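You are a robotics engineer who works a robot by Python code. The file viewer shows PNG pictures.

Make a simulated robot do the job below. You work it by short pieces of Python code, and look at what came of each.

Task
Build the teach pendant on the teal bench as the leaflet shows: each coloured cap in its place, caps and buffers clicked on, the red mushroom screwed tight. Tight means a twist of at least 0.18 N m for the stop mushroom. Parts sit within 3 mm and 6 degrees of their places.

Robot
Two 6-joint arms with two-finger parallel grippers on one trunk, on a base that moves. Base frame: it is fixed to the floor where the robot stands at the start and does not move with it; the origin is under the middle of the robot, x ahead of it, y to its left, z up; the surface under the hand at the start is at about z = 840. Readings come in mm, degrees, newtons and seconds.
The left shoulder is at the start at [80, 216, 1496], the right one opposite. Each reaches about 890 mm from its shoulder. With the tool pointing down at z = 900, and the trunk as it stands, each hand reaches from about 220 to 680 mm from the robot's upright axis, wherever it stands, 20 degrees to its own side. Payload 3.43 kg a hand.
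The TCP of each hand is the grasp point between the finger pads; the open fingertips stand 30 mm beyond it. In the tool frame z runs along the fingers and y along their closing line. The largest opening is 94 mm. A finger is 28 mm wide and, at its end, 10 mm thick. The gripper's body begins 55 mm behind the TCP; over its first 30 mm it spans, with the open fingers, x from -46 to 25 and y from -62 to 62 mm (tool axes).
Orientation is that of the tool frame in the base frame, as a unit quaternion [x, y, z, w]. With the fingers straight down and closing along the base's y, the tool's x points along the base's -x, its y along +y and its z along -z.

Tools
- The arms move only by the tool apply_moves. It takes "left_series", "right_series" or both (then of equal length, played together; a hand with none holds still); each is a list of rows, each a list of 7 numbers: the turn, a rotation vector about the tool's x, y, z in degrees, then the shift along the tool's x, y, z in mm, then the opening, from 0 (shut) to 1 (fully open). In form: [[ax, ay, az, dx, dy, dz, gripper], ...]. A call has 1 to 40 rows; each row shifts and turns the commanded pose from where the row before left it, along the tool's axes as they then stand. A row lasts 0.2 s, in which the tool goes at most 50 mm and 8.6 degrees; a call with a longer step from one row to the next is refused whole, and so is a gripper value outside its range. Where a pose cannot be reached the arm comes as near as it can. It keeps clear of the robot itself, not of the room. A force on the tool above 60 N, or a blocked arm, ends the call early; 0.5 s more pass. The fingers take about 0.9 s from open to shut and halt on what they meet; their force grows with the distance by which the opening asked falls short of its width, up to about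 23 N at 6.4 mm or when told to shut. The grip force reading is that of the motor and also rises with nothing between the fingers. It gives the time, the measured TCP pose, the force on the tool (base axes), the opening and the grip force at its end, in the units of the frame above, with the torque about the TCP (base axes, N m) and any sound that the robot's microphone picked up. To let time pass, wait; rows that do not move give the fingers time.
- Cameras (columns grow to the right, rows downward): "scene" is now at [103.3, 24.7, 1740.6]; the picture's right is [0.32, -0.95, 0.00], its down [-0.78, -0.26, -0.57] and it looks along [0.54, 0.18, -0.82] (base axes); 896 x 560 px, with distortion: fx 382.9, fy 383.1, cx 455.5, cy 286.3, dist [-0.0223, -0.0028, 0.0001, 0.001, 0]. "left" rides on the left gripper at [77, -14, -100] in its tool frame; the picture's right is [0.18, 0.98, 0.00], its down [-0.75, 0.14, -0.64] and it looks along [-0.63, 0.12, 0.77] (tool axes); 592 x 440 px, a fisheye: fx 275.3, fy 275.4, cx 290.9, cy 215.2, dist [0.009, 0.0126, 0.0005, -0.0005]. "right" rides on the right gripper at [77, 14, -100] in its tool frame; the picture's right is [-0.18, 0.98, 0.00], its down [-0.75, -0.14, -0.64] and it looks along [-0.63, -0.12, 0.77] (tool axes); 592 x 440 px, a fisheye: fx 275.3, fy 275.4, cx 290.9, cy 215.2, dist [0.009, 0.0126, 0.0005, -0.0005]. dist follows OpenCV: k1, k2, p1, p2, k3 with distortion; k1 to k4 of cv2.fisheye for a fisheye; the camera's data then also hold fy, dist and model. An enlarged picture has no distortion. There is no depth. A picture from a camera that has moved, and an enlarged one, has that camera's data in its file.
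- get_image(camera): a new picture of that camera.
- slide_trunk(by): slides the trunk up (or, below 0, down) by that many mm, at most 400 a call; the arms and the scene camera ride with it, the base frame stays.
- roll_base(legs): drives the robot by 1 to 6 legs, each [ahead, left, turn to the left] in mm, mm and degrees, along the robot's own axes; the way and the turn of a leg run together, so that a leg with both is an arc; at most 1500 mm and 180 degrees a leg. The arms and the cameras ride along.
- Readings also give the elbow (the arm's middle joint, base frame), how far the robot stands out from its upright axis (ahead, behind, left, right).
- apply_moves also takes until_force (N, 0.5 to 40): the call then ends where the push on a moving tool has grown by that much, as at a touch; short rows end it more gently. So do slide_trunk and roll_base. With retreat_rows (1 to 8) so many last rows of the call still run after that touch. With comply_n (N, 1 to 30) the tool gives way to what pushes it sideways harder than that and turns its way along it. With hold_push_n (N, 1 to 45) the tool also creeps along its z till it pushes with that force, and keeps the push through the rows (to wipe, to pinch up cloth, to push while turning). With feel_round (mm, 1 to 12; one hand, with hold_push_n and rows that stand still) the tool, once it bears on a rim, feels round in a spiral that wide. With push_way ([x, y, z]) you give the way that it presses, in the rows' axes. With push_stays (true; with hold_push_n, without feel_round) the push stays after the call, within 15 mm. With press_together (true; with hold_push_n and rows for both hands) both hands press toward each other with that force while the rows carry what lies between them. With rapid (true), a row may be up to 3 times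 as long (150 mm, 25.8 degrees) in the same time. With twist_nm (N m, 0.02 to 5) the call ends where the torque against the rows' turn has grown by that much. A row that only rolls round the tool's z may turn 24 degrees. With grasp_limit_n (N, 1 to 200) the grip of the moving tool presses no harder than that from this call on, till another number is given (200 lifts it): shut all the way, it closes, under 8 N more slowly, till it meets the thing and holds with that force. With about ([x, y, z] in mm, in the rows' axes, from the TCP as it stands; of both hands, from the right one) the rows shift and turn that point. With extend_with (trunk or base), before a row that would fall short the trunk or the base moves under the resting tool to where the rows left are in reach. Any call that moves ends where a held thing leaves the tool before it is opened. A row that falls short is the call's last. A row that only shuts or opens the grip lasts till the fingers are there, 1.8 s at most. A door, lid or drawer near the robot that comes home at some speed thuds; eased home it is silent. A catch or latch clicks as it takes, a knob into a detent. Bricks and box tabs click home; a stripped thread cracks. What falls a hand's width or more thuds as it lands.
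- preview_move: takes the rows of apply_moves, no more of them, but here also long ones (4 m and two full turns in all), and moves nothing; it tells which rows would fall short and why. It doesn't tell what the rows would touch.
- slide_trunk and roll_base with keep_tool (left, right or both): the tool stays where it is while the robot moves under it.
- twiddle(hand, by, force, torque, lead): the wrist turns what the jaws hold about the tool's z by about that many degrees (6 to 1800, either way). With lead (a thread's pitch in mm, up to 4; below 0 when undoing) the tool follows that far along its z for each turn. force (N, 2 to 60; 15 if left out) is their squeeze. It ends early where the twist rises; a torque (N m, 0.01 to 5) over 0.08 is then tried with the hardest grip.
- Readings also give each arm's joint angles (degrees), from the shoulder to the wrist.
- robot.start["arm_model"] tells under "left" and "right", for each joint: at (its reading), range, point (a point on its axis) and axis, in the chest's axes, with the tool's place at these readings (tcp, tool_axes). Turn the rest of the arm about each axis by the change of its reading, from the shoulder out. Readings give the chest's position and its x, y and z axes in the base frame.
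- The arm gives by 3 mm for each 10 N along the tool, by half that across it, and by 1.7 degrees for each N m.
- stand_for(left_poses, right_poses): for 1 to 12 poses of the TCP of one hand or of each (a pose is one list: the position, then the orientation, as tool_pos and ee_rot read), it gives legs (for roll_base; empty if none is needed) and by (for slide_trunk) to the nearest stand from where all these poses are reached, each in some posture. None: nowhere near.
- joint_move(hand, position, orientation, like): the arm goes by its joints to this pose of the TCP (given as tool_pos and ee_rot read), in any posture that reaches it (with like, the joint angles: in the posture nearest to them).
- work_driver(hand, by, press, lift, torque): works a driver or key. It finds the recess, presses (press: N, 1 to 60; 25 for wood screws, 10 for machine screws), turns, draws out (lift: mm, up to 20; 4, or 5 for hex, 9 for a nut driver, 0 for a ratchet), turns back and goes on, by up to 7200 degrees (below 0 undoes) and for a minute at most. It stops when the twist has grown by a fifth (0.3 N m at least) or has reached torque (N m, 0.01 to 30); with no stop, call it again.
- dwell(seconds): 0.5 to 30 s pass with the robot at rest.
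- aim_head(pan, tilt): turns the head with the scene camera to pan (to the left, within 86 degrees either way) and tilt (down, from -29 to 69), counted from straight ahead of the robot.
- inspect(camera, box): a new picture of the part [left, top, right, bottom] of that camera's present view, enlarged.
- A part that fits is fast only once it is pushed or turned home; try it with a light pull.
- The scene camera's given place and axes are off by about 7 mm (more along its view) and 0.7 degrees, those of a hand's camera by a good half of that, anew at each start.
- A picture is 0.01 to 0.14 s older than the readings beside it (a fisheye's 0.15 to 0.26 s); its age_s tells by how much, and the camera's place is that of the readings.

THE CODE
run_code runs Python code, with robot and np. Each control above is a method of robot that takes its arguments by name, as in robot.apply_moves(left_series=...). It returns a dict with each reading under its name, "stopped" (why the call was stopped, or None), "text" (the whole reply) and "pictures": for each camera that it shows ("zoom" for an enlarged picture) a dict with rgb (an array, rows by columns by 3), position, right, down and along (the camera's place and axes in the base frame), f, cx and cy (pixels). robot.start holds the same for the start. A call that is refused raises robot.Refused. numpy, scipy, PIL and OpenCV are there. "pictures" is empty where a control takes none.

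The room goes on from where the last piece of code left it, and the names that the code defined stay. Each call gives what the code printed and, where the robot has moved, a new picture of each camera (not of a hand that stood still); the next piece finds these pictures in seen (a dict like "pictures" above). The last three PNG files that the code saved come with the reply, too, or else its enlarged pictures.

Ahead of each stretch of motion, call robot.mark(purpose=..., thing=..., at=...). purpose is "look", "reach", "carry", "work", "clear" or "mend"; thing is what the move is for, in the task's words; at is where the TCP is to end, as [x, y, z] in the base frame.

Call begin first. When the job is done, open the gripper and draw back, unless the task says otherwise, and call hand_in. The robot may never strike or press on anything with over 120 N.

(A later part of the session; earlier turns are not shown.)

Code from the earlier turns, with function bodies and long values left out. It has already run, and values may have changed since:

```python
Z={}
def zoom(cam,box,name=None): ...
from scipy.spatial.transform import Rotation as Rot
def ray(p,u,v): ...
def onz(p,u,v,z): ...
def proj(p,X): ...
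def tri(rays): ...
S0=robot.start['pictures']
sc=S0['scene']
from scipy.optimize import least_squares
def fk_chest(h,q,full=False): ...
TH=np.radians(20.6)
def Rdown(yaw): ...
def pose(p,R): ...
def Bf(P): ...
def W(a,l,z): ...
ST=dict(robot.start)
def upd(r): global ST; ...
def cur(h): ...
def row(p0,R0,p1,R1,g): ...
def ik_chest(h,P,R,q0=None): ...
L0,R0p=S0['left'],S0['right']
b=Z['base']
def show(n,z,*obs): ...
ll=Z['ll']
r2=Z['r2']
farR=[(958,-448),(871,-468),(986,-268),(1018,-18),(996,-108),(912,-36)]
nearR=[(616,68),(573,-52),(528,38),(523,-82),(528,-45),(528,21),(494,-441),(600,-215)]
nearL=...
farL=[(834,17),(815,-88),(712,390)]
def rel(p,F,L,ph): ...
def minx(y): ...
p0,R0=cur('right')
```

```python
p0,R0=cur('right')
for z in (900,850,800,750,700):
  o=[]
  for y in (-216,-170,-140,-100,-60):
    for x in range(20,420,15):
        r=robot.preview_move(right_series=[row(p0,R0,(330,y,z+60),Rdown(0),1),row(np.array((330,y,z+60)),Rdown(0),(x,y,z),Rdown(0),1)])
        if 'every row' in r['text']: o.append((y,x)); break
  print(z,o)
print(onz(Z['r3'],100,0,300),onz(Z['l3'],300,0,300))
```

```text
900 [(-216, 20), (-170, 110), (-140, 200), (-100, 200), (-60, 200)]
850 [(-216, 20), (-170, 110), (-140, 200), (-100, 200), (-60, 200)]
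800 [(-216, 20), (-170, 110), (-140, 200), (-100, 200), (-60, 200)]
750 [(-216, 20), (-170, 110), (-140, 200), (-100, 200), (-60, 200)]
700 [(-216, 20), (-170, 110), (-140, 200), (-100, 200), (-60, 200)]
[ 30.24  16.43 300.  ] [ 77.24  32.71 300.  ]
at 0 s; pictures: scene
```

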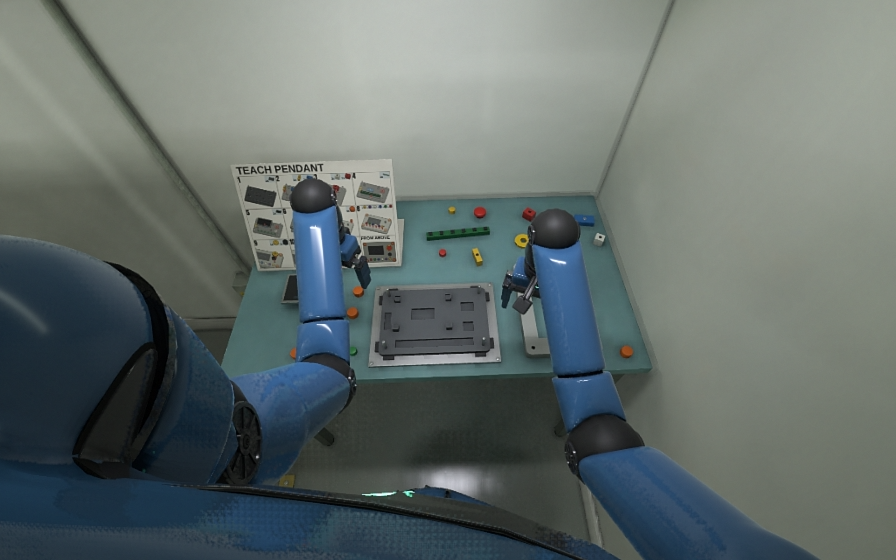

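```python
from scipy.spatial.transform import Slerp
from scipy.interpolate import PchipInterpolator
import pickle
LOG=[]   # all pictures with the tool poses
def path_rows(p0,R0,g0,wps,vmax=42,wmax=7.5,n=None,blend=25,ease=True):
    """wps: list of (p,R,g). Rounded polyline, eased; returns rows"""
    P=[np.array(p0,float)]+[np.array(w[0],float) for w in wps]; Rs=[R0]+[w[1] for w in wps]; G=[g0]+[w[2] for w in wps]
    seg=[max(np.linalg.norm(P[i+1]-P[i])/vmax,np.degrees(Rot.from_matrix(Rs[i].T@Rs[i+1]).magnitude())/wmax,1e-3) for i in range(len(wps))]
    T=np.r_[0,np.cumsum(seg)]; tot=T[-1]
    N=2000; tt=np.linspace(0,tot,N)
    PP=np.stack([np.interp(tt,T,[p[k] for p in P]) for k in range(3)],1)
    # round the corners (quadratic Bezier)
    for i in range(1,len(P)-1):
        l0=np.linalg.norm(P[i]-P[i-1]);l1=np.linalg.norm(P[i+1]-P[i])
        if min(l0,l1)<1: continue
        bl=min(blend,.5*l0,.5*l1); ta=T[i]-seg[i-1]*bl/l0; tb=T[i]+seg[i]*bl/l1
        A=P[i]+(P[i-1]-P[i])*bl/l0; B=P[i]+(P[i+1]-P[i])*bl/l1
        m=(tt>=ta)&(tt<=tb); s=np.interp(tt[m],[ta,T[i],tb],[0,.5,1])[:,None]
        PP[m]=(1-s)**2*A+2*s*(1-s)*P[i]+s**2*B
    sl=Slerp(T,Rot.from_matrix(Rs))
    if n is None: n=int(np.ceil(tot))+(2 if ease else 0)
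    n=max(n,1)
    w=np.ones(n)
    if ease and n>=4: w[0]=.35;w[1]=.8;w[-1]=.25;w[-2]=.65
    s=np.cumsum(w)/w.sum()*tot; s[-1]=tot
    rows=[];p,R=np.array(p0,float),R0
    for t in s:
        p1=np.array([np.interp(t,tt,PP[:,k]) for k in range(3)]);R1=sl(min(t,tot)).as_matrix()
        rows.append(row(p,R,p1,R1,np.clip(np.interp(t,T,G),0,1)));p,R=p1,R1
    return rows
GR={'left':1.,'right':1.}
def brief(r,hs=('left','right')):
    s='t=%.1f stopped=%s'%(r['time_s'],r['stopped'])
    for h in hs:
        p,R=cur(h); yaw=np.degrees(np.arctan2(-R[1,0],-R[0,0])-TH); tilt=Bf(R[:,2])[:2]*57.3
        s+='\n %s B=%s yaw=%.2f tilt=%s F=%s T=%s w=%.1f gf=%.1f'%(h,Bf(p).round(1),yaw,tilt.round(2),Bf(r[h+'_contact_force']).round(1),Bf(r[h+'_wrist_torque']).round(2),r[h+'_grip_width'],r[h+'_grip_force'])
    extra=[l for l in r['text'].split('\n') if not any(l.startswith(k) for k in('time_s','left_','right_','trunk travel','robot x','stands out','chest','head pan'))]
    print(s,'\n',' | '.join(extra))
def RB(yaw): return Rdown(np.degrees(TH)+yaw)
def go(left=None,right=None,check=True,hold=0,pk={},**kw):
    ser={}
    for h,w in(('left',left),('right',right)):
        if w: ser[h]=path_rows(*cur(h),GR[h],w,**pk)
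    n=max(len(v) for v in ser.values())
    for h,w in(('left',left),('right',right)):
        if w:
            if len(ser[h])<n: ser[h]=path_rows(*cur(h),GR[h],w,**{**pk,'n':n})
            ser[h]+= [[0,0,0,0,0,0,ser[h][-1][6]]]*hold
    args={h+'_series':v for h,v in ser.items()}
    if check:
        t=robot.preview_move(**args)['text']
        if 'every row is in reach' not in t: print('NOT MOVED:',t); return None
    r=upd(robot.apply_moves(**args,**kw))
    for h in ser: GR[h]=ser[h][-1][6]
    brief(r,tuple(ser)); return r
def snap(cam,box,name):
    p=zoom(cam,box,name); p['cam']=cam
    if cam!='scene': p['tp'],p['tR']=cur(cam)
    return p
for k,c in dict(ll='left',l3='left',r1='right',r2='right',r3='right').items(): Z[k]['cam']=c; Z[k]['tp'],Z[k]['tR']=cur(c)
for c in('left','right'): Z['s0'+c]=dict(S0[c]); Z['s0'+c]['cam']=c; Z['s0'+c]['tp'],Z['s0'+c]['tR']=cur(c)
robot.mark(purpose='look',thing='leaflet',at=[270,300,1015])
r=go(left=[((270,300,1015),Rdown(-25),1)],right=[((420,-250,1020),Rdown(25),1)])
print(r['text'])
```

```text
NOT MOVED: left hand would fall short: row 2, 3 (row 2: joint 5 at its end (1 is at the shoulder); short by 18.0 mm and 2.0 degrees; no clear posture reaches the last pose from here; it does with the base 71.0 mm ahead and 71.0 to the left; it does with the tool turned by [14.0, 5.0, 0.0] degrees about the base axes; with extend_with the robot looks for a place from which the rows are in reach)
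right hand would fall short: row 3, 4 (row 3: joint 5 at its end (1 is at the shoulder); short by 38.0 mm and 3.0 degrees; another posture of the arm reaches the last pose; with extend_with the robot looks for a place from which the rows are in reach)
Traceback (most recent call last):
  File "code13", line 65, in <module>
    print(r['text'])
          ~^^^^^^^^
TypeError: 'NoneType' object is not subscriptable
at 0 s; pictures: scene
```

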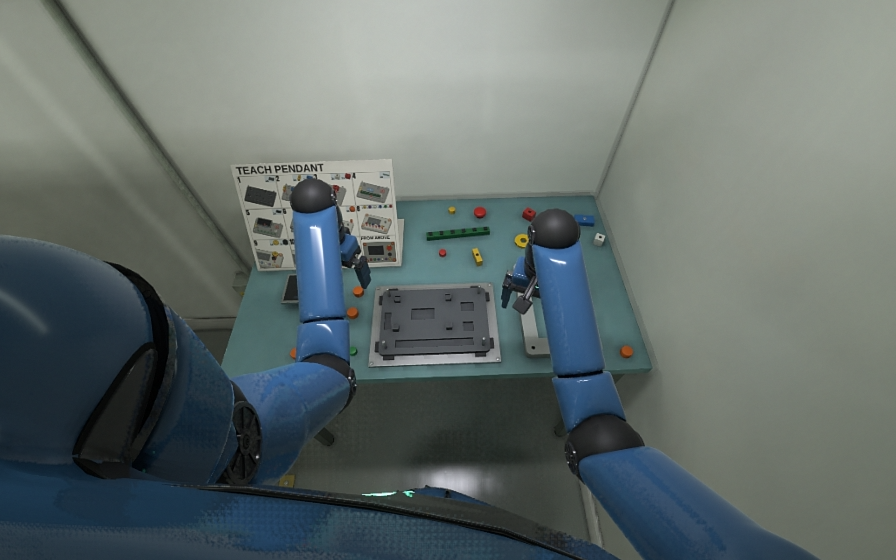

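```python
robot.mark(purpose='look',thing='leaflet',at=[270,300,1010])
r=go(left=[((420,390,1012),Rdown(-8),1),((270,300,1010),Rdown(-25),1)],right=[((490,-70,1015),Rdown(9),1),((420,-250,1012),Rdown(25),1)],pk=dict(blend=60))
if r: print(r['text'])
```

```text
t=2.5 stopped=None
 left B=[ 359.7  184.7 1010.9] yaw=-45.20 tilt=[0.28 0.23] F=[-0.9  0.1 -0.6] T=[-0.03 -0.01 -0.02] w=94.2 gf=0.1
 right B=[ 304.6 -381.8 1010.2] yaw=4.11 tilt=[-0.06  0.36] F=[-0.2 -0.9  0.4] T=[-0.01 -0.02  0.  ] w=93.6 gf=0.0 
 left joints allow a turn about the tool's z of: [120.0, 0.0] | right joints allow a turn about the tool's z of: [200.0, -140.0]
time_s: 2.5
left_tool_pos: [271.7, 299.4, 1010.9]
left_ee_rot: [0.213, 0.977, 0.003, 0.001]
left_contact_force: [-0.9, -0.2, -0.6]
left_wrist_torque: [-0.02, -0.02, -0.02]
left_grip_width: 94.2
left_grip_force: 0.1
left_joint angles: [23.5, -22.5, 0.0, 131.8, -0.2, -109.1, -48.0]
left_elbow: [-15.4, 171.1, 1147.6]
right_tool_pos: [419.5, -250.2, 1010.2]
right_ee_rot: [-0.214, 0.977, 0.003, -0.001]
right_contact_force: [0.1, -0.9, 0.4]
right_wrist_torque: [0.0, -0.02, 0.0]
right_grip_width: 93.6
right_grip_force: 0.0
right_joint angles: [6.0, -0.6, 0.0, 112.3, 0.2, -111.9, -30.6]
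right_elbow: [111.9, -220.5, 1130.2]
left joints allow a turn about the tool's z of: [120.0, 0.0]
right joints allow a turn about the tool's z of: [200.0, -140.0]
trunk travel left (down, up): [-827.0, 13.0]
robot x, y, heading: [-0.5, 0.9, 0.2]
stands out: [468.0, 332.0, 362.0, 313.0]
chest position: [-0.6, 0.9, 1495.8]
chest axes: [[1.0, 0.0, -0.0003], [0.0, 1.0, -0.0001], [0.0003, 0.0001, 1.0]]
head pan, tilt: [18.6, 54.9]
at 2 s; pictures: scene, right, left
```

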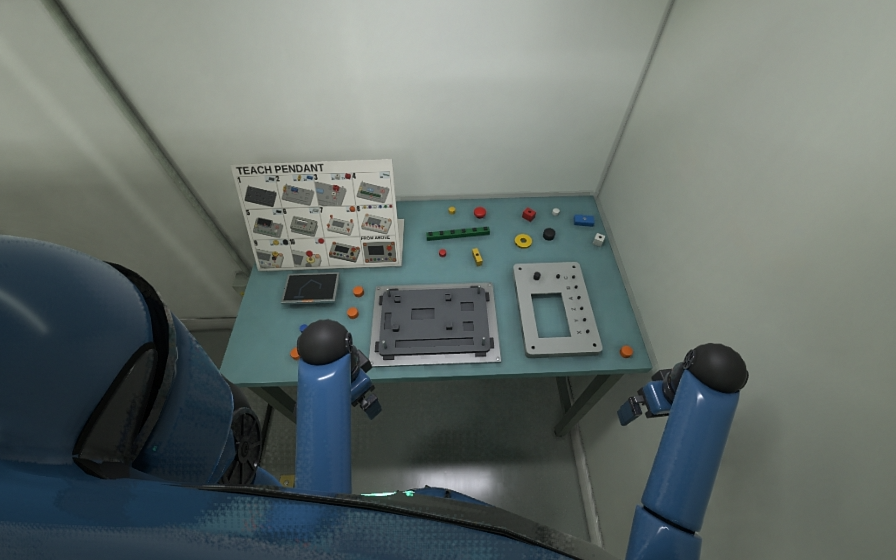

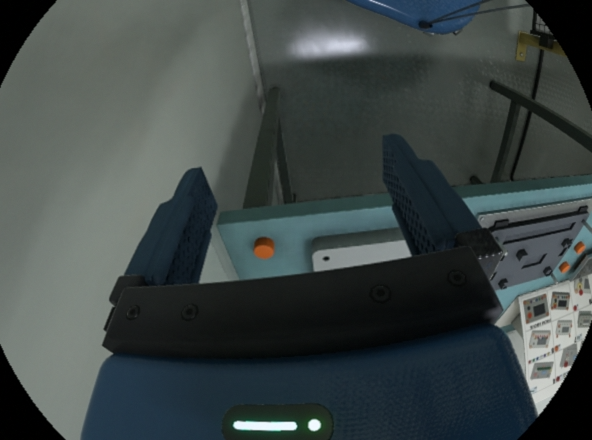

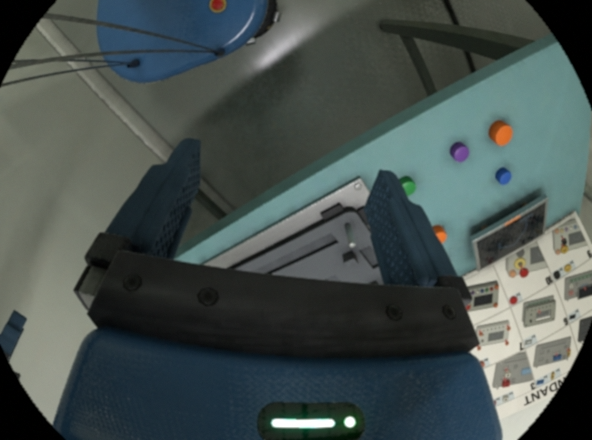

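```python
S1=dict(seen)
for c in('left','right'): Z['s1'+c]=dict(S1[c]); Z['s1'+c]['cam']=c; Z['s1'+c]['tp'],Z['s1'+c]['tR']=cur(c)
snap('scene',[272,168,356,215],'lf23');snap('scene',[278,200,362,243],'lf67');snap('scene',[284,232,368,272],'lf10')
```

```text
at 2 s; pictures: 573_zoom.png, 574_zoom.png, 575_zoom.png
```

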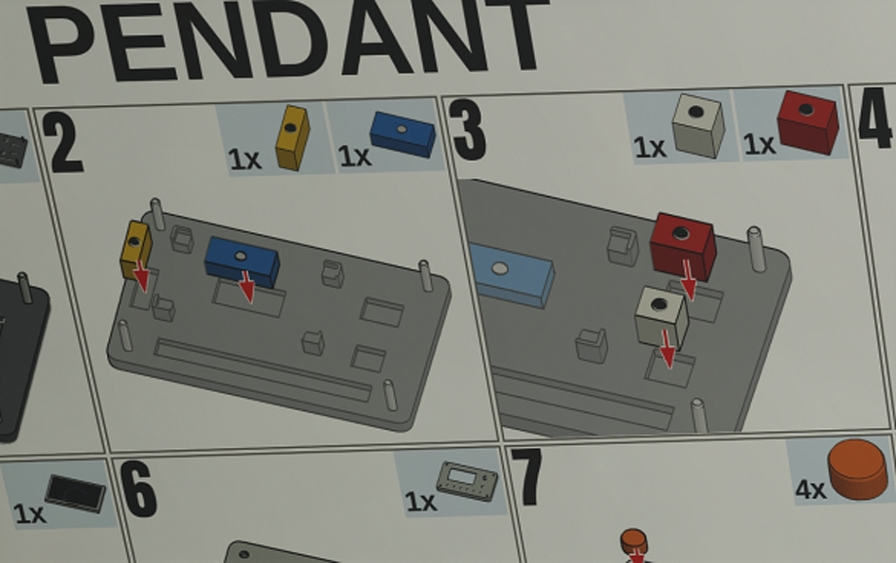

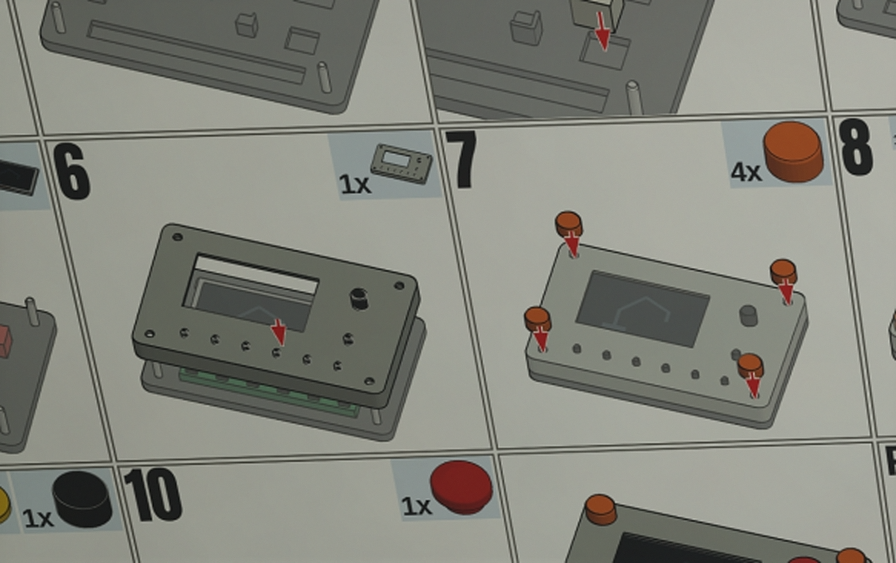

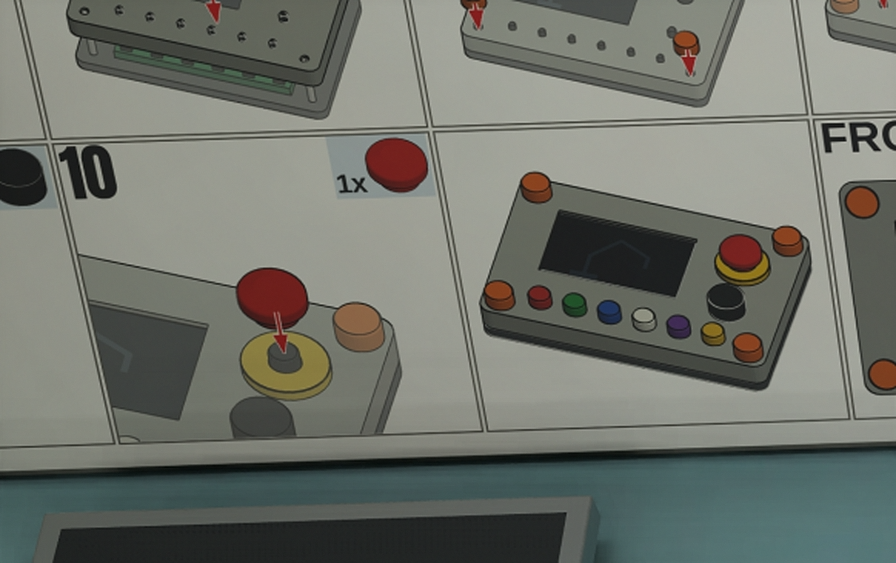

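```python
snap('scene',[505,195,615,260],'farR');snap('scene',[415,198,520,272],'farM');snap('scene',[495,255,645,365],'cover')
```

```text
at 2 s; pictures: 576_zoom.png, 577_zoom.png, 578_zoom.png
```

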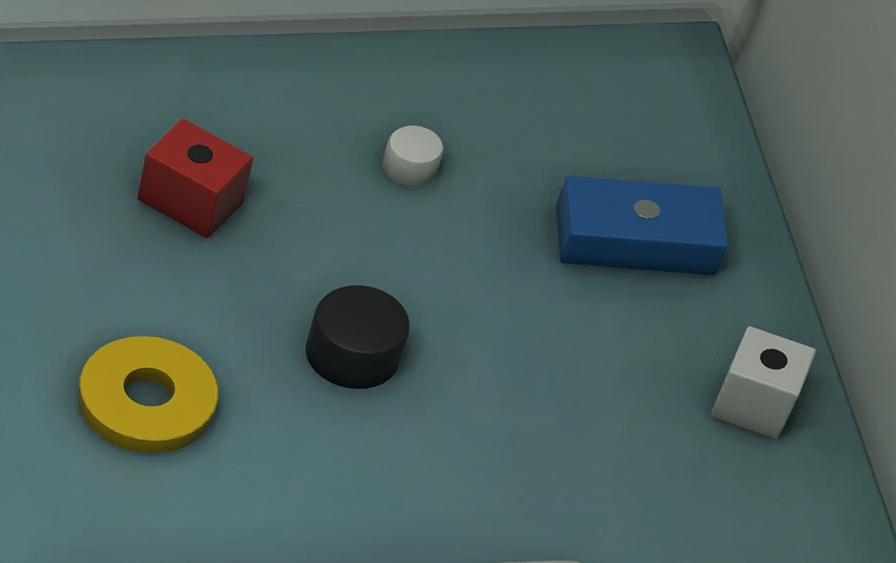

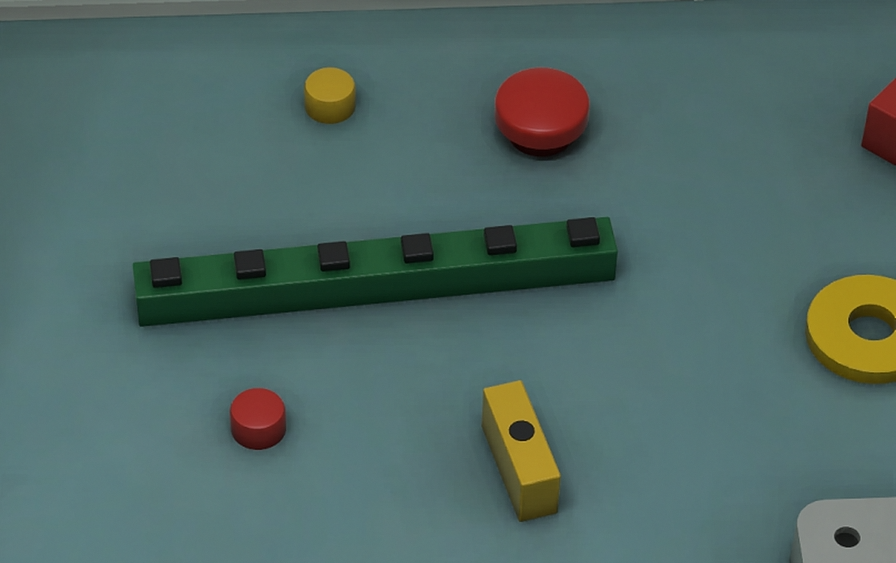

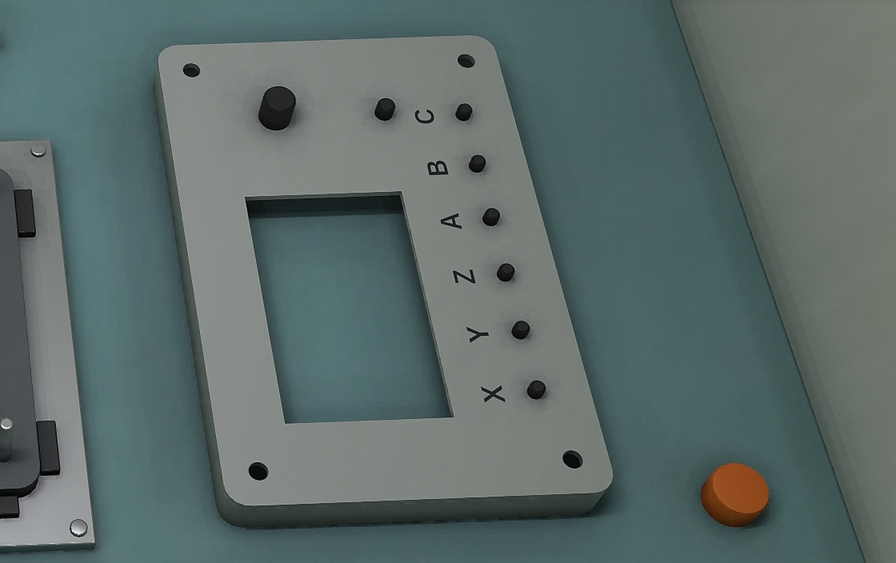

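```python
snap('scene',[275,265,375,325],'disp');snap('scene',[240,208,292,240],'lf5');snap('scene',[352,234,404,266],'lftop')
L1=Z['s1left'];R1=Z['s1right']
# stays: planes through the camera
def plane(p,uv1,uv2):
    o,d1=ray(p,*uv1);_,d2=ray(p,*uv2);n=np.cross(d1,d2);return o,n/np.linalg.norm(n)
def line(pl1,pl2,zs):
    for z in zs:
        A=np.array([pl1[1][:2],pl2[1][:2]]);b_=[pl1[1]@pl1[0]-pl1[1][2]*z,pl2[1]@pl2[0]-pl2[1][2]*z]
        print(z,np.linalg.solve(A,b_))
print('left anchor',tri([ray(L1,222,53),ray(Z['r3'],159,150),ray(Z['l3'],362,162)]))
print('right anchor',tri([ray(L1,138,64),ray(Z['r3'],50,137),ray(Z['l3'],220,66),ray(R1,423,25)]))
print('L stay 1');line(plane(L1,(222,53),(45,17)),plane(Z['r3'],(159,150),(140,0)),[300,600,840,1000])
print('L stay 2');line(plane(L1,(222,53),(20,60)),plane(Z['r3'],(159,150),(161,0)),[300,600,840,1000])
print('L stay 1b');line(plane(L1,(222,53),(45,17)),plane(Z['r3'],(159,150),(161,0)),[300,600,840,1000])
print('L stay 2b');line(plane(L1,(222,53),(20,60)),plane(Z['r3'],(159,150),(140,0)),[300,600,840,1000])
```

```text
left anchor (array([229.5 , 108.19, 275.62]), [1.71041208244857, 7.020028975163373, 6.1355903106690475])
right anchor (array([220.97, -41.38, 510.21]), [52.20574471467042, 71.05382077665607, 29.933321676033422, 48.33480562080746])
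L stay 1
300 [223.58 104.71]
600 [131.24  71.66]
840 [57.36 45.22]
1000 [ 8.11 27.59]
L stay 2
300 [226.33 105.39]
600 [179.09 103.56]
840 [141.29 102.09]
1000 [116.1  101.11]
L stay 1b
300 [224.34 105.75]
600 [157.52 107.38]
840 [104.07 108.68]
1000 [ 68.43 109.55]
L stay 2b
300 [226.08 104.85]
600 [165.56  73.54]
840 [117.13  48.5 ]
1000 [84.85 31.8 ]
at 2 s; pictures: 579_zoom.png, 580_zoom.png, 581_zoom.png
```

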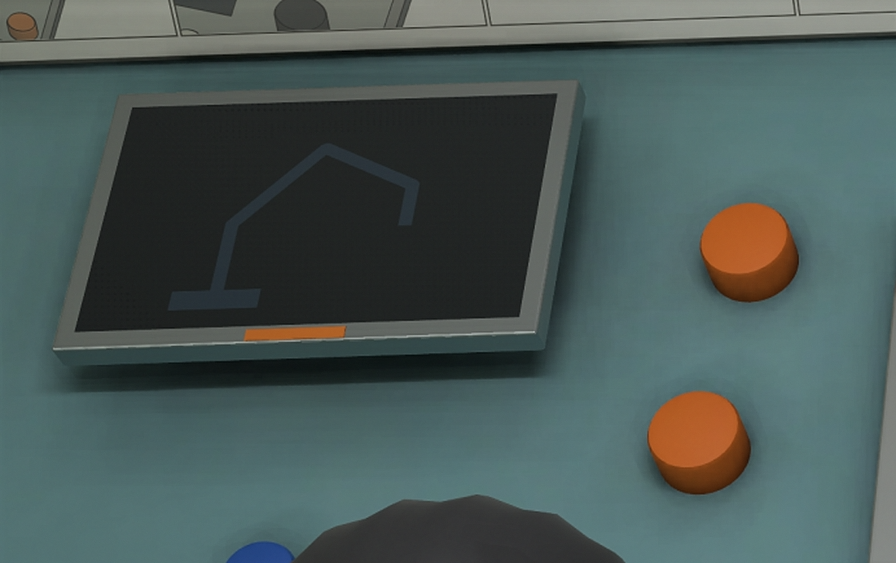

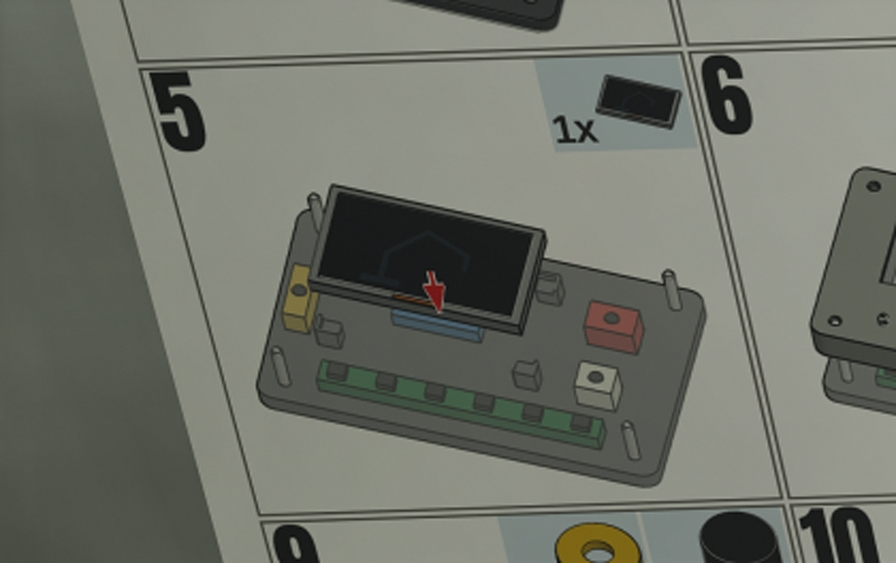

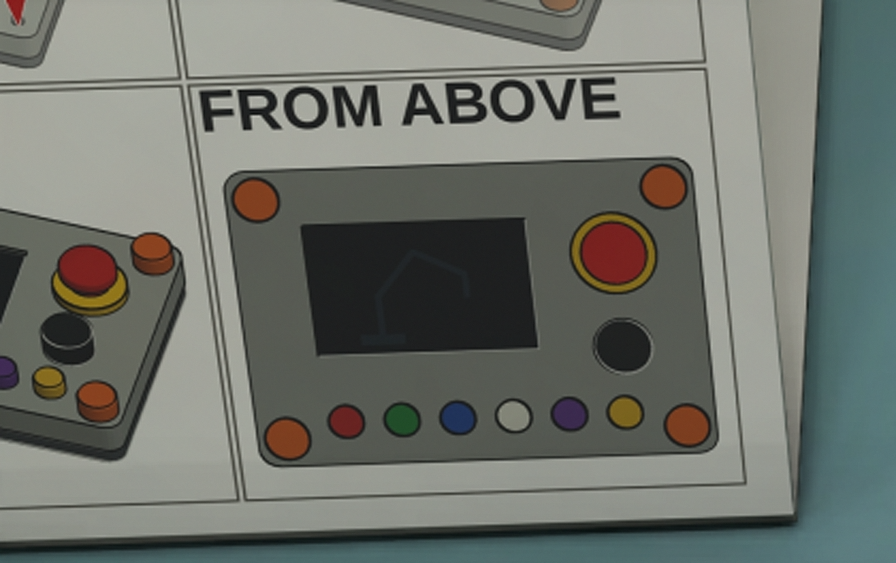

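```python
for nm,uv in (('l3a',(255,0)),('l3b',(280,0))):
  for nm2,uv2 in (('r3a',(140,0)),('r3b',(161,0))):
    pa=plane(Z['l3'],(362,162),uv);pb=plane(Z['r3'],(159,150),uv2)
    pts=[]
    for z in (500,700,840,1000):
        A=np.array([pa[1][:2],pb[1][:2]]);b_=[pa[1]@pa[0]-pa[1][2]*z,pb[1]@pb[0]-pb[1][2]*z]
        pts.append(np.r_[np.linalg.solve(A,b_),z])
    print(nm,nm2,pts[2],proj(L1,np.array(pts)).round(0).tolist())
snap('left',[0,0,250,130],'stay')
# wall
print('wall foot',Bf(onz(R1,243,0,0)),Bf(onz(R1,261,100,0)))
print('bench corner FR',Bf(onz(R1,217,222,840)),Bf(onz(Z['r2'],66,313,840)), 'front edge',Bf(onz(R1,385,204,840)),Bf(onz(L1,360,150,840)),Bf(onz(Z['l3'],300,196,840)))
```

```text
l3a r3a [121.26  48.72 840.  ] [[184.0, 51.0], [122.0, 52.0], [47.0, 59.0], [-92.0, 92.0]]
l3a r3b [164.7   97.94 840.  ] [[194.0, 55.0], [148.0, 61.0], [88.0, 72.0], [-43.0, 116.0]]
l3b r3a [ 12.89  42.78 840.  ] [[176.0, 34.0], [102.0, 8.0], [15.0, -14.0], [-135.0, -31.0]]
l3b r3b [ 98.09 109.74 840.  ] [[192.0, 43.0], [141.0, 29.0], [73.0, 15.0], [-80.0, 4.0]]
wall foot [ 111.7  -532.47    0.  ] [ 524.25 -526.11    0.  ]
bench corner FR [ 451.22 -498.58  840.  ] [ 455.2  -503.84  840.  ] front edge [ 446.35 -276.05  840.  ] [450.41 217.39 840.  ] [442.76  98.76 840.  ]
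at 2 s; pictures: 582_zoom.png
```

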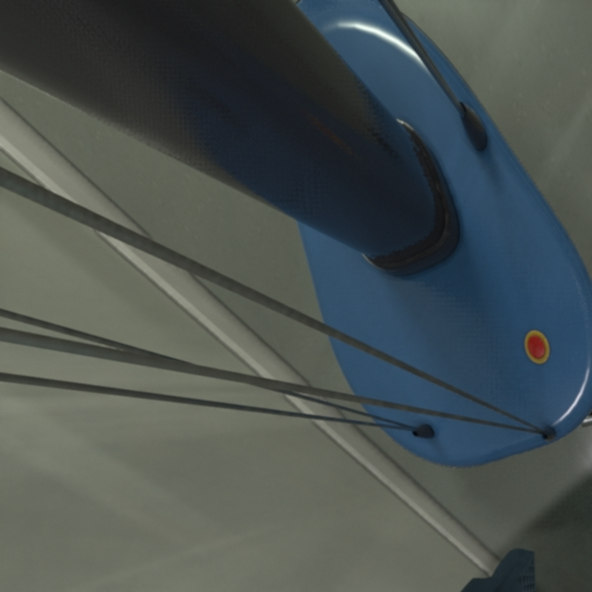

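```python
def leg_to(F,L,ph):
    x,y,hd=ST['robot x, y, heading']; tgt=W(F,L,0)[:2]; dth=np.radians(np.degrees(TH)+ph-hd)
    d=Rot.from_euler('z',-hd,degrees=True).as_matrix()[:2,:2]@(tgt-[x,y])
    k=1 if abs(dth)<1e-6 else (dth/2)/np.sin(dth/2)
    v=k*Rot.from_euler('z',-dth/2).as_matrix()[:2,:2]@d
    return [float(v[0]),float(v[1]),float(np.degrees(dth))]
lg=leg_to(275,-70,30);print(lg)
robot.mark(purpose='reach',thing='yellow block',at=W(764,-77,1010).tolist())
r=upd(robot.roll_base(legs=[lg]));brief(r)
x,y,hd=ST['robot x, y, heading'];print(Bf([x,y,0]),hd-20.6)
```

```text
[277.09132266856153, -96.88700772949858, 50.4]
t=5.5 stopped=None
 left B=[ 364.4  322.6 1010.9] yaw=4.47 tilt=[-0.07  0.36] F=[-0.2 -1.   0.3] T=[ 0.02 -0.01  0.  ] w=94.2 gf=0.1
 right B=[ 763.2  -83.3 1011. ] yaw=54.13 tilt=[-0.22 -0.07] F=[-0.3  0.6  0. ] T=[ 0.02 -0.02  0.  ] w=93.6 gf=0.1 
 
[275.61 -70.8    0.  ] 29.5
at 6 s; pictures: scene, right, left
```

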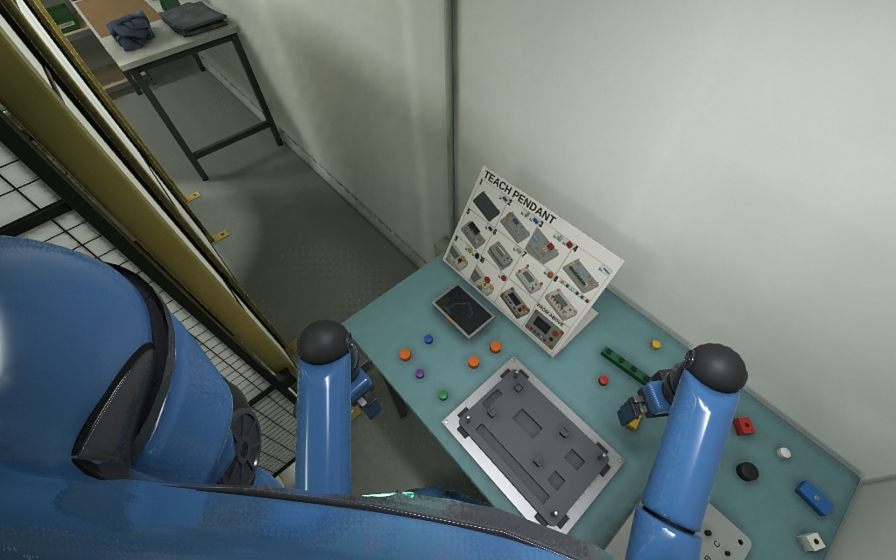

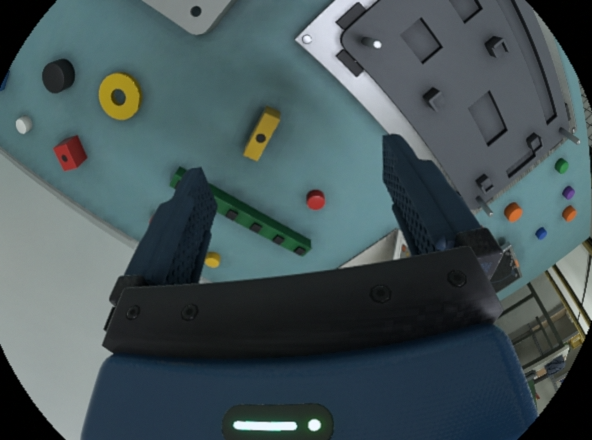

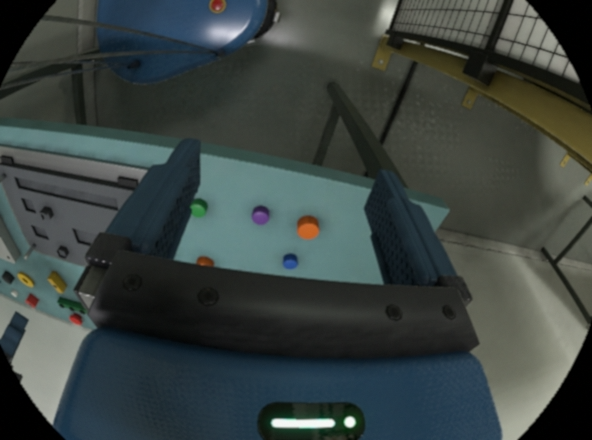

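```python
def keep(tag):
    for c in seen:
        if c in('left','right','scene'):
            Z[tag+c]=dict(seen[c]); Z[tag+c]['cam']=c
            if c!='scene': Z[tag+c]['tp'],Z[tag+c]['tR']=cur(c)
keep('s2')
snap('scene',[435,350,635,535],'b2');snap('right',[280,0,540,230],'r2fix');snap('right',[180,80,360,260],'r2y')
```

```text
at 6 s; pictures: 585_zoom.png, 586_zoom.png, 587_zoom.png
```

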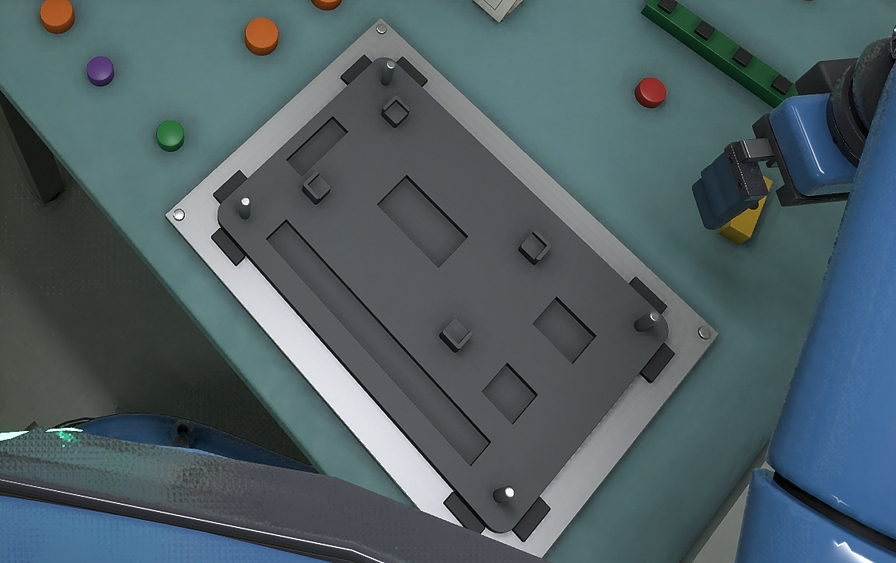

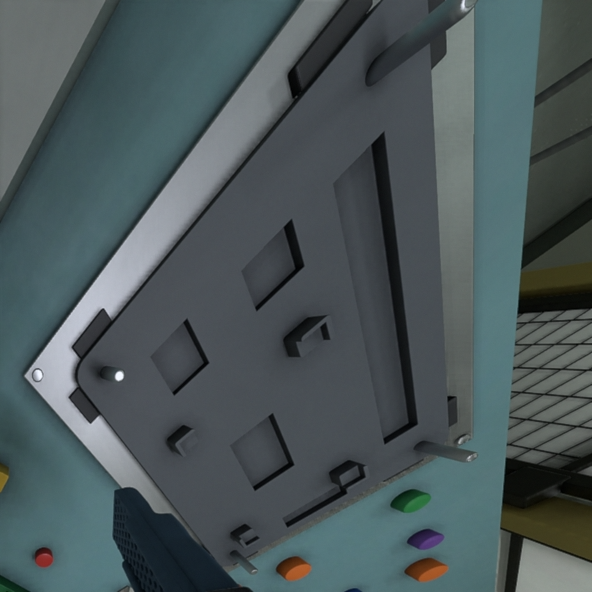

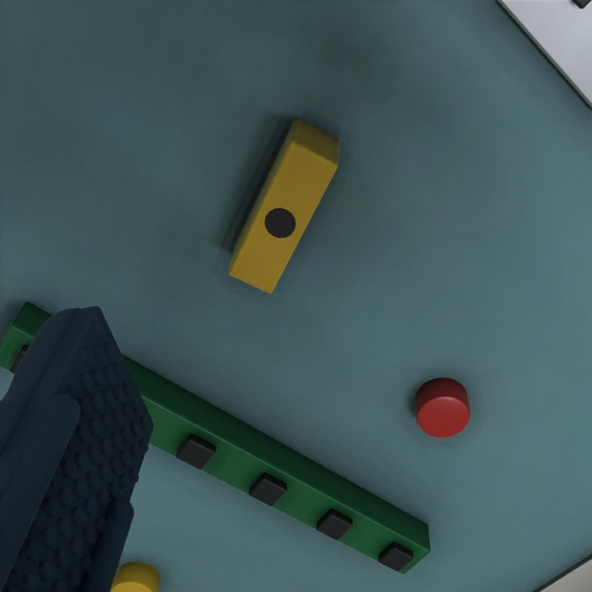

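```python
def camR(p): return np.stack([p['right'],p['down'],p['along']],1)
for k in ('s0left','ll','s1left','stay','s2left','s0right','r2','s1right','s2right','r2y','r2fix'):
    p=Z[k]; print(k,p['position'],p['tR'].T@(p['position']-p['tp']),np.degrees(Rot.from_matrix(p['tR'].T@camR(p)).as_rotvec()))
print(ST['text'])
for h in('left','right'):
    P,R=fk_chest(h,ST[h+'_joint angles']);C=np.array(ST['chest axes']).T
    p=Z['s2'+h];Pw=C@P+ST['chest position'];Rw=C@R
    print(h,Pw,Rw.T@(p['position']-Pw),np.degrees(Rot.from_matrix(Rw.T@camR(p)).as_rotvec()))
```

```text
s0left [ 414.8  419.5 1163.1] [  76.   -13.9 -100.5] [-33.25 -27.58  75.88]
ll [ 414.8  419.5 1163.1] [  76.   -13.9 -100.5] [-33.25 -27.58  75.88]
s1left [ 196.7  318.3 1111.9] [  75.99  -13.4  -101.14] [-33.12 -27.58  75.88]
stay [ 196.7  318.3 1111.9] [  75.99  -13.4  -101.14] [-33.12 -27.58  75.88]
s2left [ 166.   386.6 1111.1] [  74.34  -12.76 -100.23] [-33.25 -27.63  75.97]
s0right [ 454.8   34.8 1185.1] [  76.87   13.05 -101.13] [-29.   -34.87  96.25]
r2 [ 454.8   34.8 1185.1] [  76.87   13.05 -101.13] [-29.   -34.87  96.25]
s1right [ 343.8 -271.1 1111.6] [  77.57   13.29 -101.27] [-28.83 -34.86  95.99]
s2right [ 709.7  118.4 1111.2] [ 78.92  14.02 -99.92] [-29.14 -34.96  96.07]
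r2y [ 709.7  118.4 1111.2] [ 78.92  14.02 -99.92] [-29.14 -34.96  96.07]
r2fix [ 709.7  118.4 1111.2] [ 78.92  14.02 -99.92] [-29.14 -34.96  96.07]
time_s: 5.5
left_tool_pos: [227.6, 430.2, 1010.9]
left_ee_rot: [-0.217, 0.976, 0.003, -0.001]
left_contact_force: [0.2, -1.0, 0.3]
left_wrist_torque: [0.02, 0.0, 0.0]
left_grip_width: 94.2
left_grip_force: 0.1
left_joint angles: [23.5, -22.4, 0.0, 131.7, -0.2, -109.1, -48.5]
left_elbow: [140.6, 131.9, 1149.1]
right_tool_pos: [743.7, 190.6, 1011.0]
right_ee_rot: [-0.607, 0.795, 0.0, -0.002]
right_contact_force: [-0.5, 0.4, 0.0]
right_wrist_torque: [0.03, -0.01, 0.0]
right_grip_width: 93.6
right_grip_force: 0.1
right_joint angles: [6.0, -0.7, 0.0, 112.3, 0.1, -111.9, -30.6]
right_elbow: [523.1, -22.9, 1130.9]
trunk travel left (down, up): [-827.0, 13.0]
robot x, y, heading: [282.9, 30.7, 50.1]
stands out: [467.0, 383.0, 377.0, 353.0]
chest position: [281.9, 30.1, 1495.3]
chest axes: [[0.6433, 0.7656, 0.0011], [-0.7656, 0.6433, -0.0003], [-0.0009, -0.0007, 1.0]]
head pan, tilt: [18.6, 54.9]
left [ 227.37  430.42 1011.7 ] [ 74.03 -13.22 -99.56] [-33.23 -27.49  75.97]
right [ 743.6   189.21 1010.71] [  77.53   14.23 -100.25] [-29.09 -34.94  95.94]
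at 6 s; pictures: none, as the robot has not moved
```

```python
for k in ('base','bl'): Z[k]['cam']='scene'
Z['s0scene']=dict(S0['scene']);Z['s0scene']['cam']='scene'
OBS=[]
def obs(pic,**kw):
    global OBS
    for n,uv in kw.items():
        OBS=[o for o in OBS if not(o[0]==pic and o[1]==n)]
        if uv is not None: OBS.append((pic,n,np.array(uv,float)))
def quad(pic,pre,*uv): obs(pic,**{pre+s:u for s,u in zip(('fl','fr','nr','nl'),uv) if u is not None})
obs('base',s1=(107,76),s2=(756,55),s3=(801,484),s4=(66,511),pfl=(161,82),pfr=(694,64),pnl=(137,387),pnr=(719,366))
quad('base','Y',(146,217),(184,216),(179,316),(139,317));quad('base','B',(300,196),(433,191),(434,253),(297,258));quad('base','R',(584,157),(659,155),(663,206),(586,208));quad('base','W',(598,271),(658,269),(662,323),(600,324));quad('base','S',(207,378),(658,362),(661,405),(205,422))
obs('b2',s1=(381,29),s2=(703,333),s4=(179,215),pfl=(391,65),pfr=(654,317),pnl=(245,202),pnr=(509,493),rcap=(651,89),gcap=(169,133),pcap=(99,68),buf4=(57,12),buf3=(261,33))
quad('b2','Y',(332,117),(348,131),(303,175),(287,160));quad('b2','B',(408,176),(467,236),(439,267),(377,205));quad('b2','R',(559,297),(596,335),(572,363),(533,323));quad('b2','W',(508,363),(537,393),(512,423),(482,391));quad('b2','S',(286,220),(490,443),(472,465),(267,239))
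obs('r2fix',s2=(38,375),s4=(461,439),pfr=(119,376),pnr=(467,5),pnl=(472,457),pfl=(253,569),rcap=(43,559))
quad('r2fix','R',(174,394),(151,356),(187,319),(209,361));quad('r2fix','W',(256,310),(242,272),(291,220),(304,266));quad('r2fix','B',(255,490),(231,446),(273,414),(294,462));quad('r2fix','S',(385,444),(333,184),(384,132),(417,424))
obs('r2y',ydot=(280,223),rcap=(443,416),k1=(396,558),k2=(334,525),k3=(268,491),k4=(196,453));quad('r2y','yb',(271,294),(229,274),(293,143),(338,164))
obs('farM',ydot=(522,430),rcap=(258,407),k1=(166,268),k2=(250,260),k3=(333,252),k4=(416,244),k5=(500,236),k6=(583,228),ycap=(330,83),mush=(542,97),cmh=(847,537));quad('farM','yb',(484,389),(521,381),(559,475),(521,483))
obs('r2',s3=(447,93),pnr=(535,124),chfl=(353,200),chnl=(205,301),chnr=(370,457),chfr=(491,406))
obs('cover',chfl=(258,471),chnl=(572,459),chnr=(466,61),chfr=(191,70),s2=(38,151),s3=(78,527),pnr=(7,424))
obs('farM',cmh=None,chfr=(847,537))
obs('s2right',chfr=(196,11))
obs('l3',s4=(412,232),s3=(146,309),s1=(464,436),pnl=(379,287),pnr=(162,345),pfl=(430,435),pfr=(274,460),gcap=(473,268),pcap=(552,237),buf3=(498,378),buf2=(498,426))
obs('r3',s3=(174,303),s4=(518,55),pnr=(217,319),pnl=(512,131),pfl=(456,319),chfl=(128,357))
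PRI={}   # optional priors on points: name -> (xyz(bench), sigma xyz)
CC={c:np.zeros(6) for c in('scene','left','right')}; PTS={}; STOP={}
def stopid(p): return (p['cam'],)+tuple(np.round(p['position'],1))+tuple(np.round(p['along'],3))
def corr(p,cc=None,sn=None):
    cc=CC[p['cam']] if cc is None else cc
    if sn is None: sn=STOP.get(stopid(p),np.zeros(6))
    R=camR(p); U,_,Vt=np.linalg.svd(R); R=U@Vt; d=cc+sn
    R2=R@Rot.from_rotvec(np.radians(d[3:])).as_matrix(); q=dict(p)
    q['position']=np.array(p['position'])+R@d[:3]; q['right'],q['down'],q['along']=R2.T
    return q
def BA(sig_stop=(.5,.08),verbose=True,extra=None):
    cnt={}
    for k,n,uv in OBS: cnt.setdefault(n,set()).add(stopid(Z[k]))
    names=[n for n in cnt if len(cnt[n])>=2 or n in PRI]
    ob=[o for o in OBS if o[1] in names]
    stops=sorted({stopid(Z[o[0]]) for o in ob}); cams=list(CC)
    for n in names:
        if n not in PTS:
            rs=[ray(corr(Z[k]),*uv) for k,m,uv in ob if m==n]
            PTS[n]=tri(rs)[0] if len(cnt[n])>=2 else rs[0][0]+rs[0][1]*(PRI[n][0][2]-rs[0][0][2])/rs[0][1][2]
    x0=np.r_[np.concatenate([CC[c] for c in cams]),np.concatenate([STOP.get(s,np.zeros(6)) for s in stops]),np.concatenate([PTS[n] for n in names])]
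    ns=len(stops); pics=sorted({o[0] for o in ob})
    G={}
    for k in pics:
        oo=[o for o in ob if o[0]==k]; p=Z[k]
        D=np.array([camR(p).T@ray(p,*o[2])[1] for o in oo]); D/=np.linalg.norm(D,axis=1)[:,None]
        D2=np.array([camR(p).T@ray(p,o[2][0]+1,o[2][1]+1)[1] for o in oo]); D2/=np.linalg.norm(D2,axis=1)[:,None]
        sg=np.linalg.norm(D2-D,axis=1)/1.414*(1.2 if 'model' not in p else .7)
        G[k]=(np.array([names.index(o[1]) for o in oo]),D,sg,cams.index(p['cam']),stops.index(stopid(p)),oo)
    def res(x,det=False):
        cc=x[:18].reshape(3,6);sn=x[18:18+6*ns].reshape(ns,6);P=x[18+6*ns:].reshape(-1,3);out=[];dd=[]
        for k in pics:
            ix,D,sg,ci,si,oo=G[k];q=corr(Z[k],cc[ci],sn[si]);v=(P[ix]-q['position'])@camR(q);dist=np.linalg.norm(v,axis=1);e=v/dist[:,None]-D
            out.append((e/sg[:,None]).ravel())
            if det: dd+=[(k,o[1],np.linalg.norm(a)/s,np.linalg.norm(a)*d) for o,a,s,d in zip(oo,e,sg,dist)]
        if det: return dd
        out.append((cc/np.array([[5,5,8,.5,.5,.5],[3,3,3,.3,.3,.3],[3,3,3,.3,.3,.3]])).ravel())
        out.append((sn/np.r_[[sig_stop[0]]*3,[sig_stop[1]]*3]).ravel())
        for n,(v,s) in PRI.items():
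            if n in names: out.append((Bf(P[names.index(n)])-v)/s)
        for grp in SAMEZ:
            zz=np.array([P[names.index(n)][2] for n in grp if n in names])
            if len(zz)>1: out.append((zz-zz.mean())/.1)
        return np.concatenate(out)
    s=least_squares(res,x0,loss='soft_l1',f_scale=2,max_nfev=40,x_scale='jac')
    x=s.x
    for i,c in enumerate(cams): CC[c]=x[6*i:6*i+6]
    for i,st in enumerate(stops): STOP[st]=x[18+6*i:24+6*i]
    for i,n in enumerate(names): PTS[n]=x[18+6*ns+3*i:21+6*ns+3*i]
    dd=res(x,True)
    if verbose:
        print('rms',np.sqrt(np.mean([d[2]**2 for d in dd])).round(2),'worst',[(d[0],d[1],round(d[2],1),round(d[3],1)) for d in sorted(dd,key=lambda d:-d[2])[:6]])
        cov=np.linalg.pinv(s.jac.T@s.jac);sd=np.sqrt(np.diag(cov))
        for i,c in enumerate(cams): print(c,CC[c],'+-',sd[6*i:6*i+6])
    return names
SAMEZ=[[a+b for a in 'YBRWS' for b in('fl','fr','nr','nl')],['s1','s2','s3','s4'],['pfl','pfr','pnl','pnr'],['chfl','chfr','chnl','chnr'],['ybfl','ybfr','ybnl','ybnr','ydot'],['k%d'%i for i in range(1,7)]]
names=BA()
for n in names: print(n,Bf(PTS[n]).round(1),end='; ')
print();[print(k,v) for k,v in STOP.items()]
```

```text
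rms 4.63 worst [('s2right', 'chfr', np.float64(27.8), np.float64(19.4)), ('farM', 'ybnr', np.float64(20.9), np.float64(9.2)), ('farM', 'ybnl', np.float64(19.6), np.float64(8.6)), ('farM', 'ydot', np.float64(15.9), np.float64(7.0)), ('farM', 'ybfl', np.float64(12.9), np.float64(5.8)), ('farM', 'ybfr', np.float64(12.8), np.float64(5.7))]
scene [-4.48  2.2  -6.95 -0.23 -0.12  0.04] +- [3.1  3.33 4.97 0.17 0.2  0.2 ]
left [-4.19  7.09 -7.26 -0.22 -0.36  0.03] +- [2.01 2.98 3.24 0.28 0.23 0.22]
right [ -0.06   6.72 -10.62  -1.14  -0.46   0.22] +- [1.63 2.79 3.44 0.25 0.2  0.19]
s1 [708.8 192.6 868.8]; s2 [ 710.7 -119.2  868.8]; s3 [ 489.  -120.7  868.8]; s4 [486.  190.5 868.8]; pfl [672.9 157.2 913.8]; pfr [674.4 -84.2 913.8]; pnl [520.  156.3 913.8]; pnr [522.8 -85.  913.8]; Yfl [622.  165.3 881. ]; Yfr [622.4 148.5 881. ]; Ynr [571.7 147.3 881. ]; Ynl [571.4 164.6 881. ]; Bfl [630.9  95.8 881. ]; Bfr [631.4  36.1 881. ]; Bnr [599.3  35.5 881. ]; Bnl [598.3  95.8 881. ]; Rfl [647.5 -34.1 881. ]; Rfr [647.4 -67.9 881. ]; Rnr [620.5 -68.  881. ]; Rnl [620.3 -33.7 881. ]; Wfl [587.7 -38.1 881. ]; Wfr [587.9 -63.8 881. ]; Wnr [561.2 -64.3 881. ]; Wnl [561.2 -37.8 881. ]; Sfl [540.3 132.9 881. ]; Sfr [542.  -61.7 881. ]; Snr [522.2 -62.  881. ]; Snl [519.9 132.5 881. ]; rcap [821.    5.4 892.1]; gcap [520.8 242.  872.2]; pcap [513.1 317.9 876.1]; buf3 [631.4 255.2 870.3]; ydot [790.6 -93.4 919.5]; k1 [878.   36.9 910.2]; k2 [880.1   4.6 910.2]; k3 [882.  -27.2 910.2]; k4 [884.5 -58.9 910.2]; ybfl [809.5 -81.1 919.5]; ybfr [812.6 -94.5 919.5]; ybnr [ 771.4 -104.9  919.5]; ybnl [767.5 -92.2 919.5]; chfl [ 518.3 -216.3  855.5]; chnl [ 519.7 -375.9  855.5]; chnr [ 773.  -377.9  855.5]; chfr [ 773.6 -219.5  855.5]; 
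('left', np.float64(414.8), np.float64(419.5), np.float64(1163.1), np.float64(0.631), np.float64(0.119), np.float64(-0.767)) [-0.09  0.13 -0.15 -0.01 -0.02  0.  ]
('right', np.float64(454.8), np.float64(34.8), np.float64(1185.1), np.float64(0.631), np.float64(-0.119), np.float64(-0.767)) [-0.07  0.27  0.83  0.05 -0.    0.12]
('right', np.float64(709.7), np.float64(118.4), np.float64(1111.2), np.float64(0.278), np.float64(0.578), np.float64(-0.768)) [ 0.11  0.03 -2.33 -0.08 -0.02 -0.11]
('scene', np.float64(103.3), np.float64(24.7), np.float64(1740.6), np.float64(0.545), np.float64(0.184), np.float64(-0.818)) [-0.18  0.06  0.95 -0.07 -0.25 -0.11]
('scene', np.float64(103.4), np.float64(24.8), np.float64(1740.6), np.float64(0.545), np.float64(0.184), np.float64(-0.818)) [-0.24 -0.09 -0.55  0.1   0.04  0.91]
('scene', np.float64(329.3), np.float64(124.8), np.float64(1740.8), np.float64(0.211), np.float64(0.536), np.float64(-0.818)) [-0.09  0.08 -0.29 -0.3  -0.03 -0.1 ]
at 6 s; pictures: none, as the robot has not moved
```

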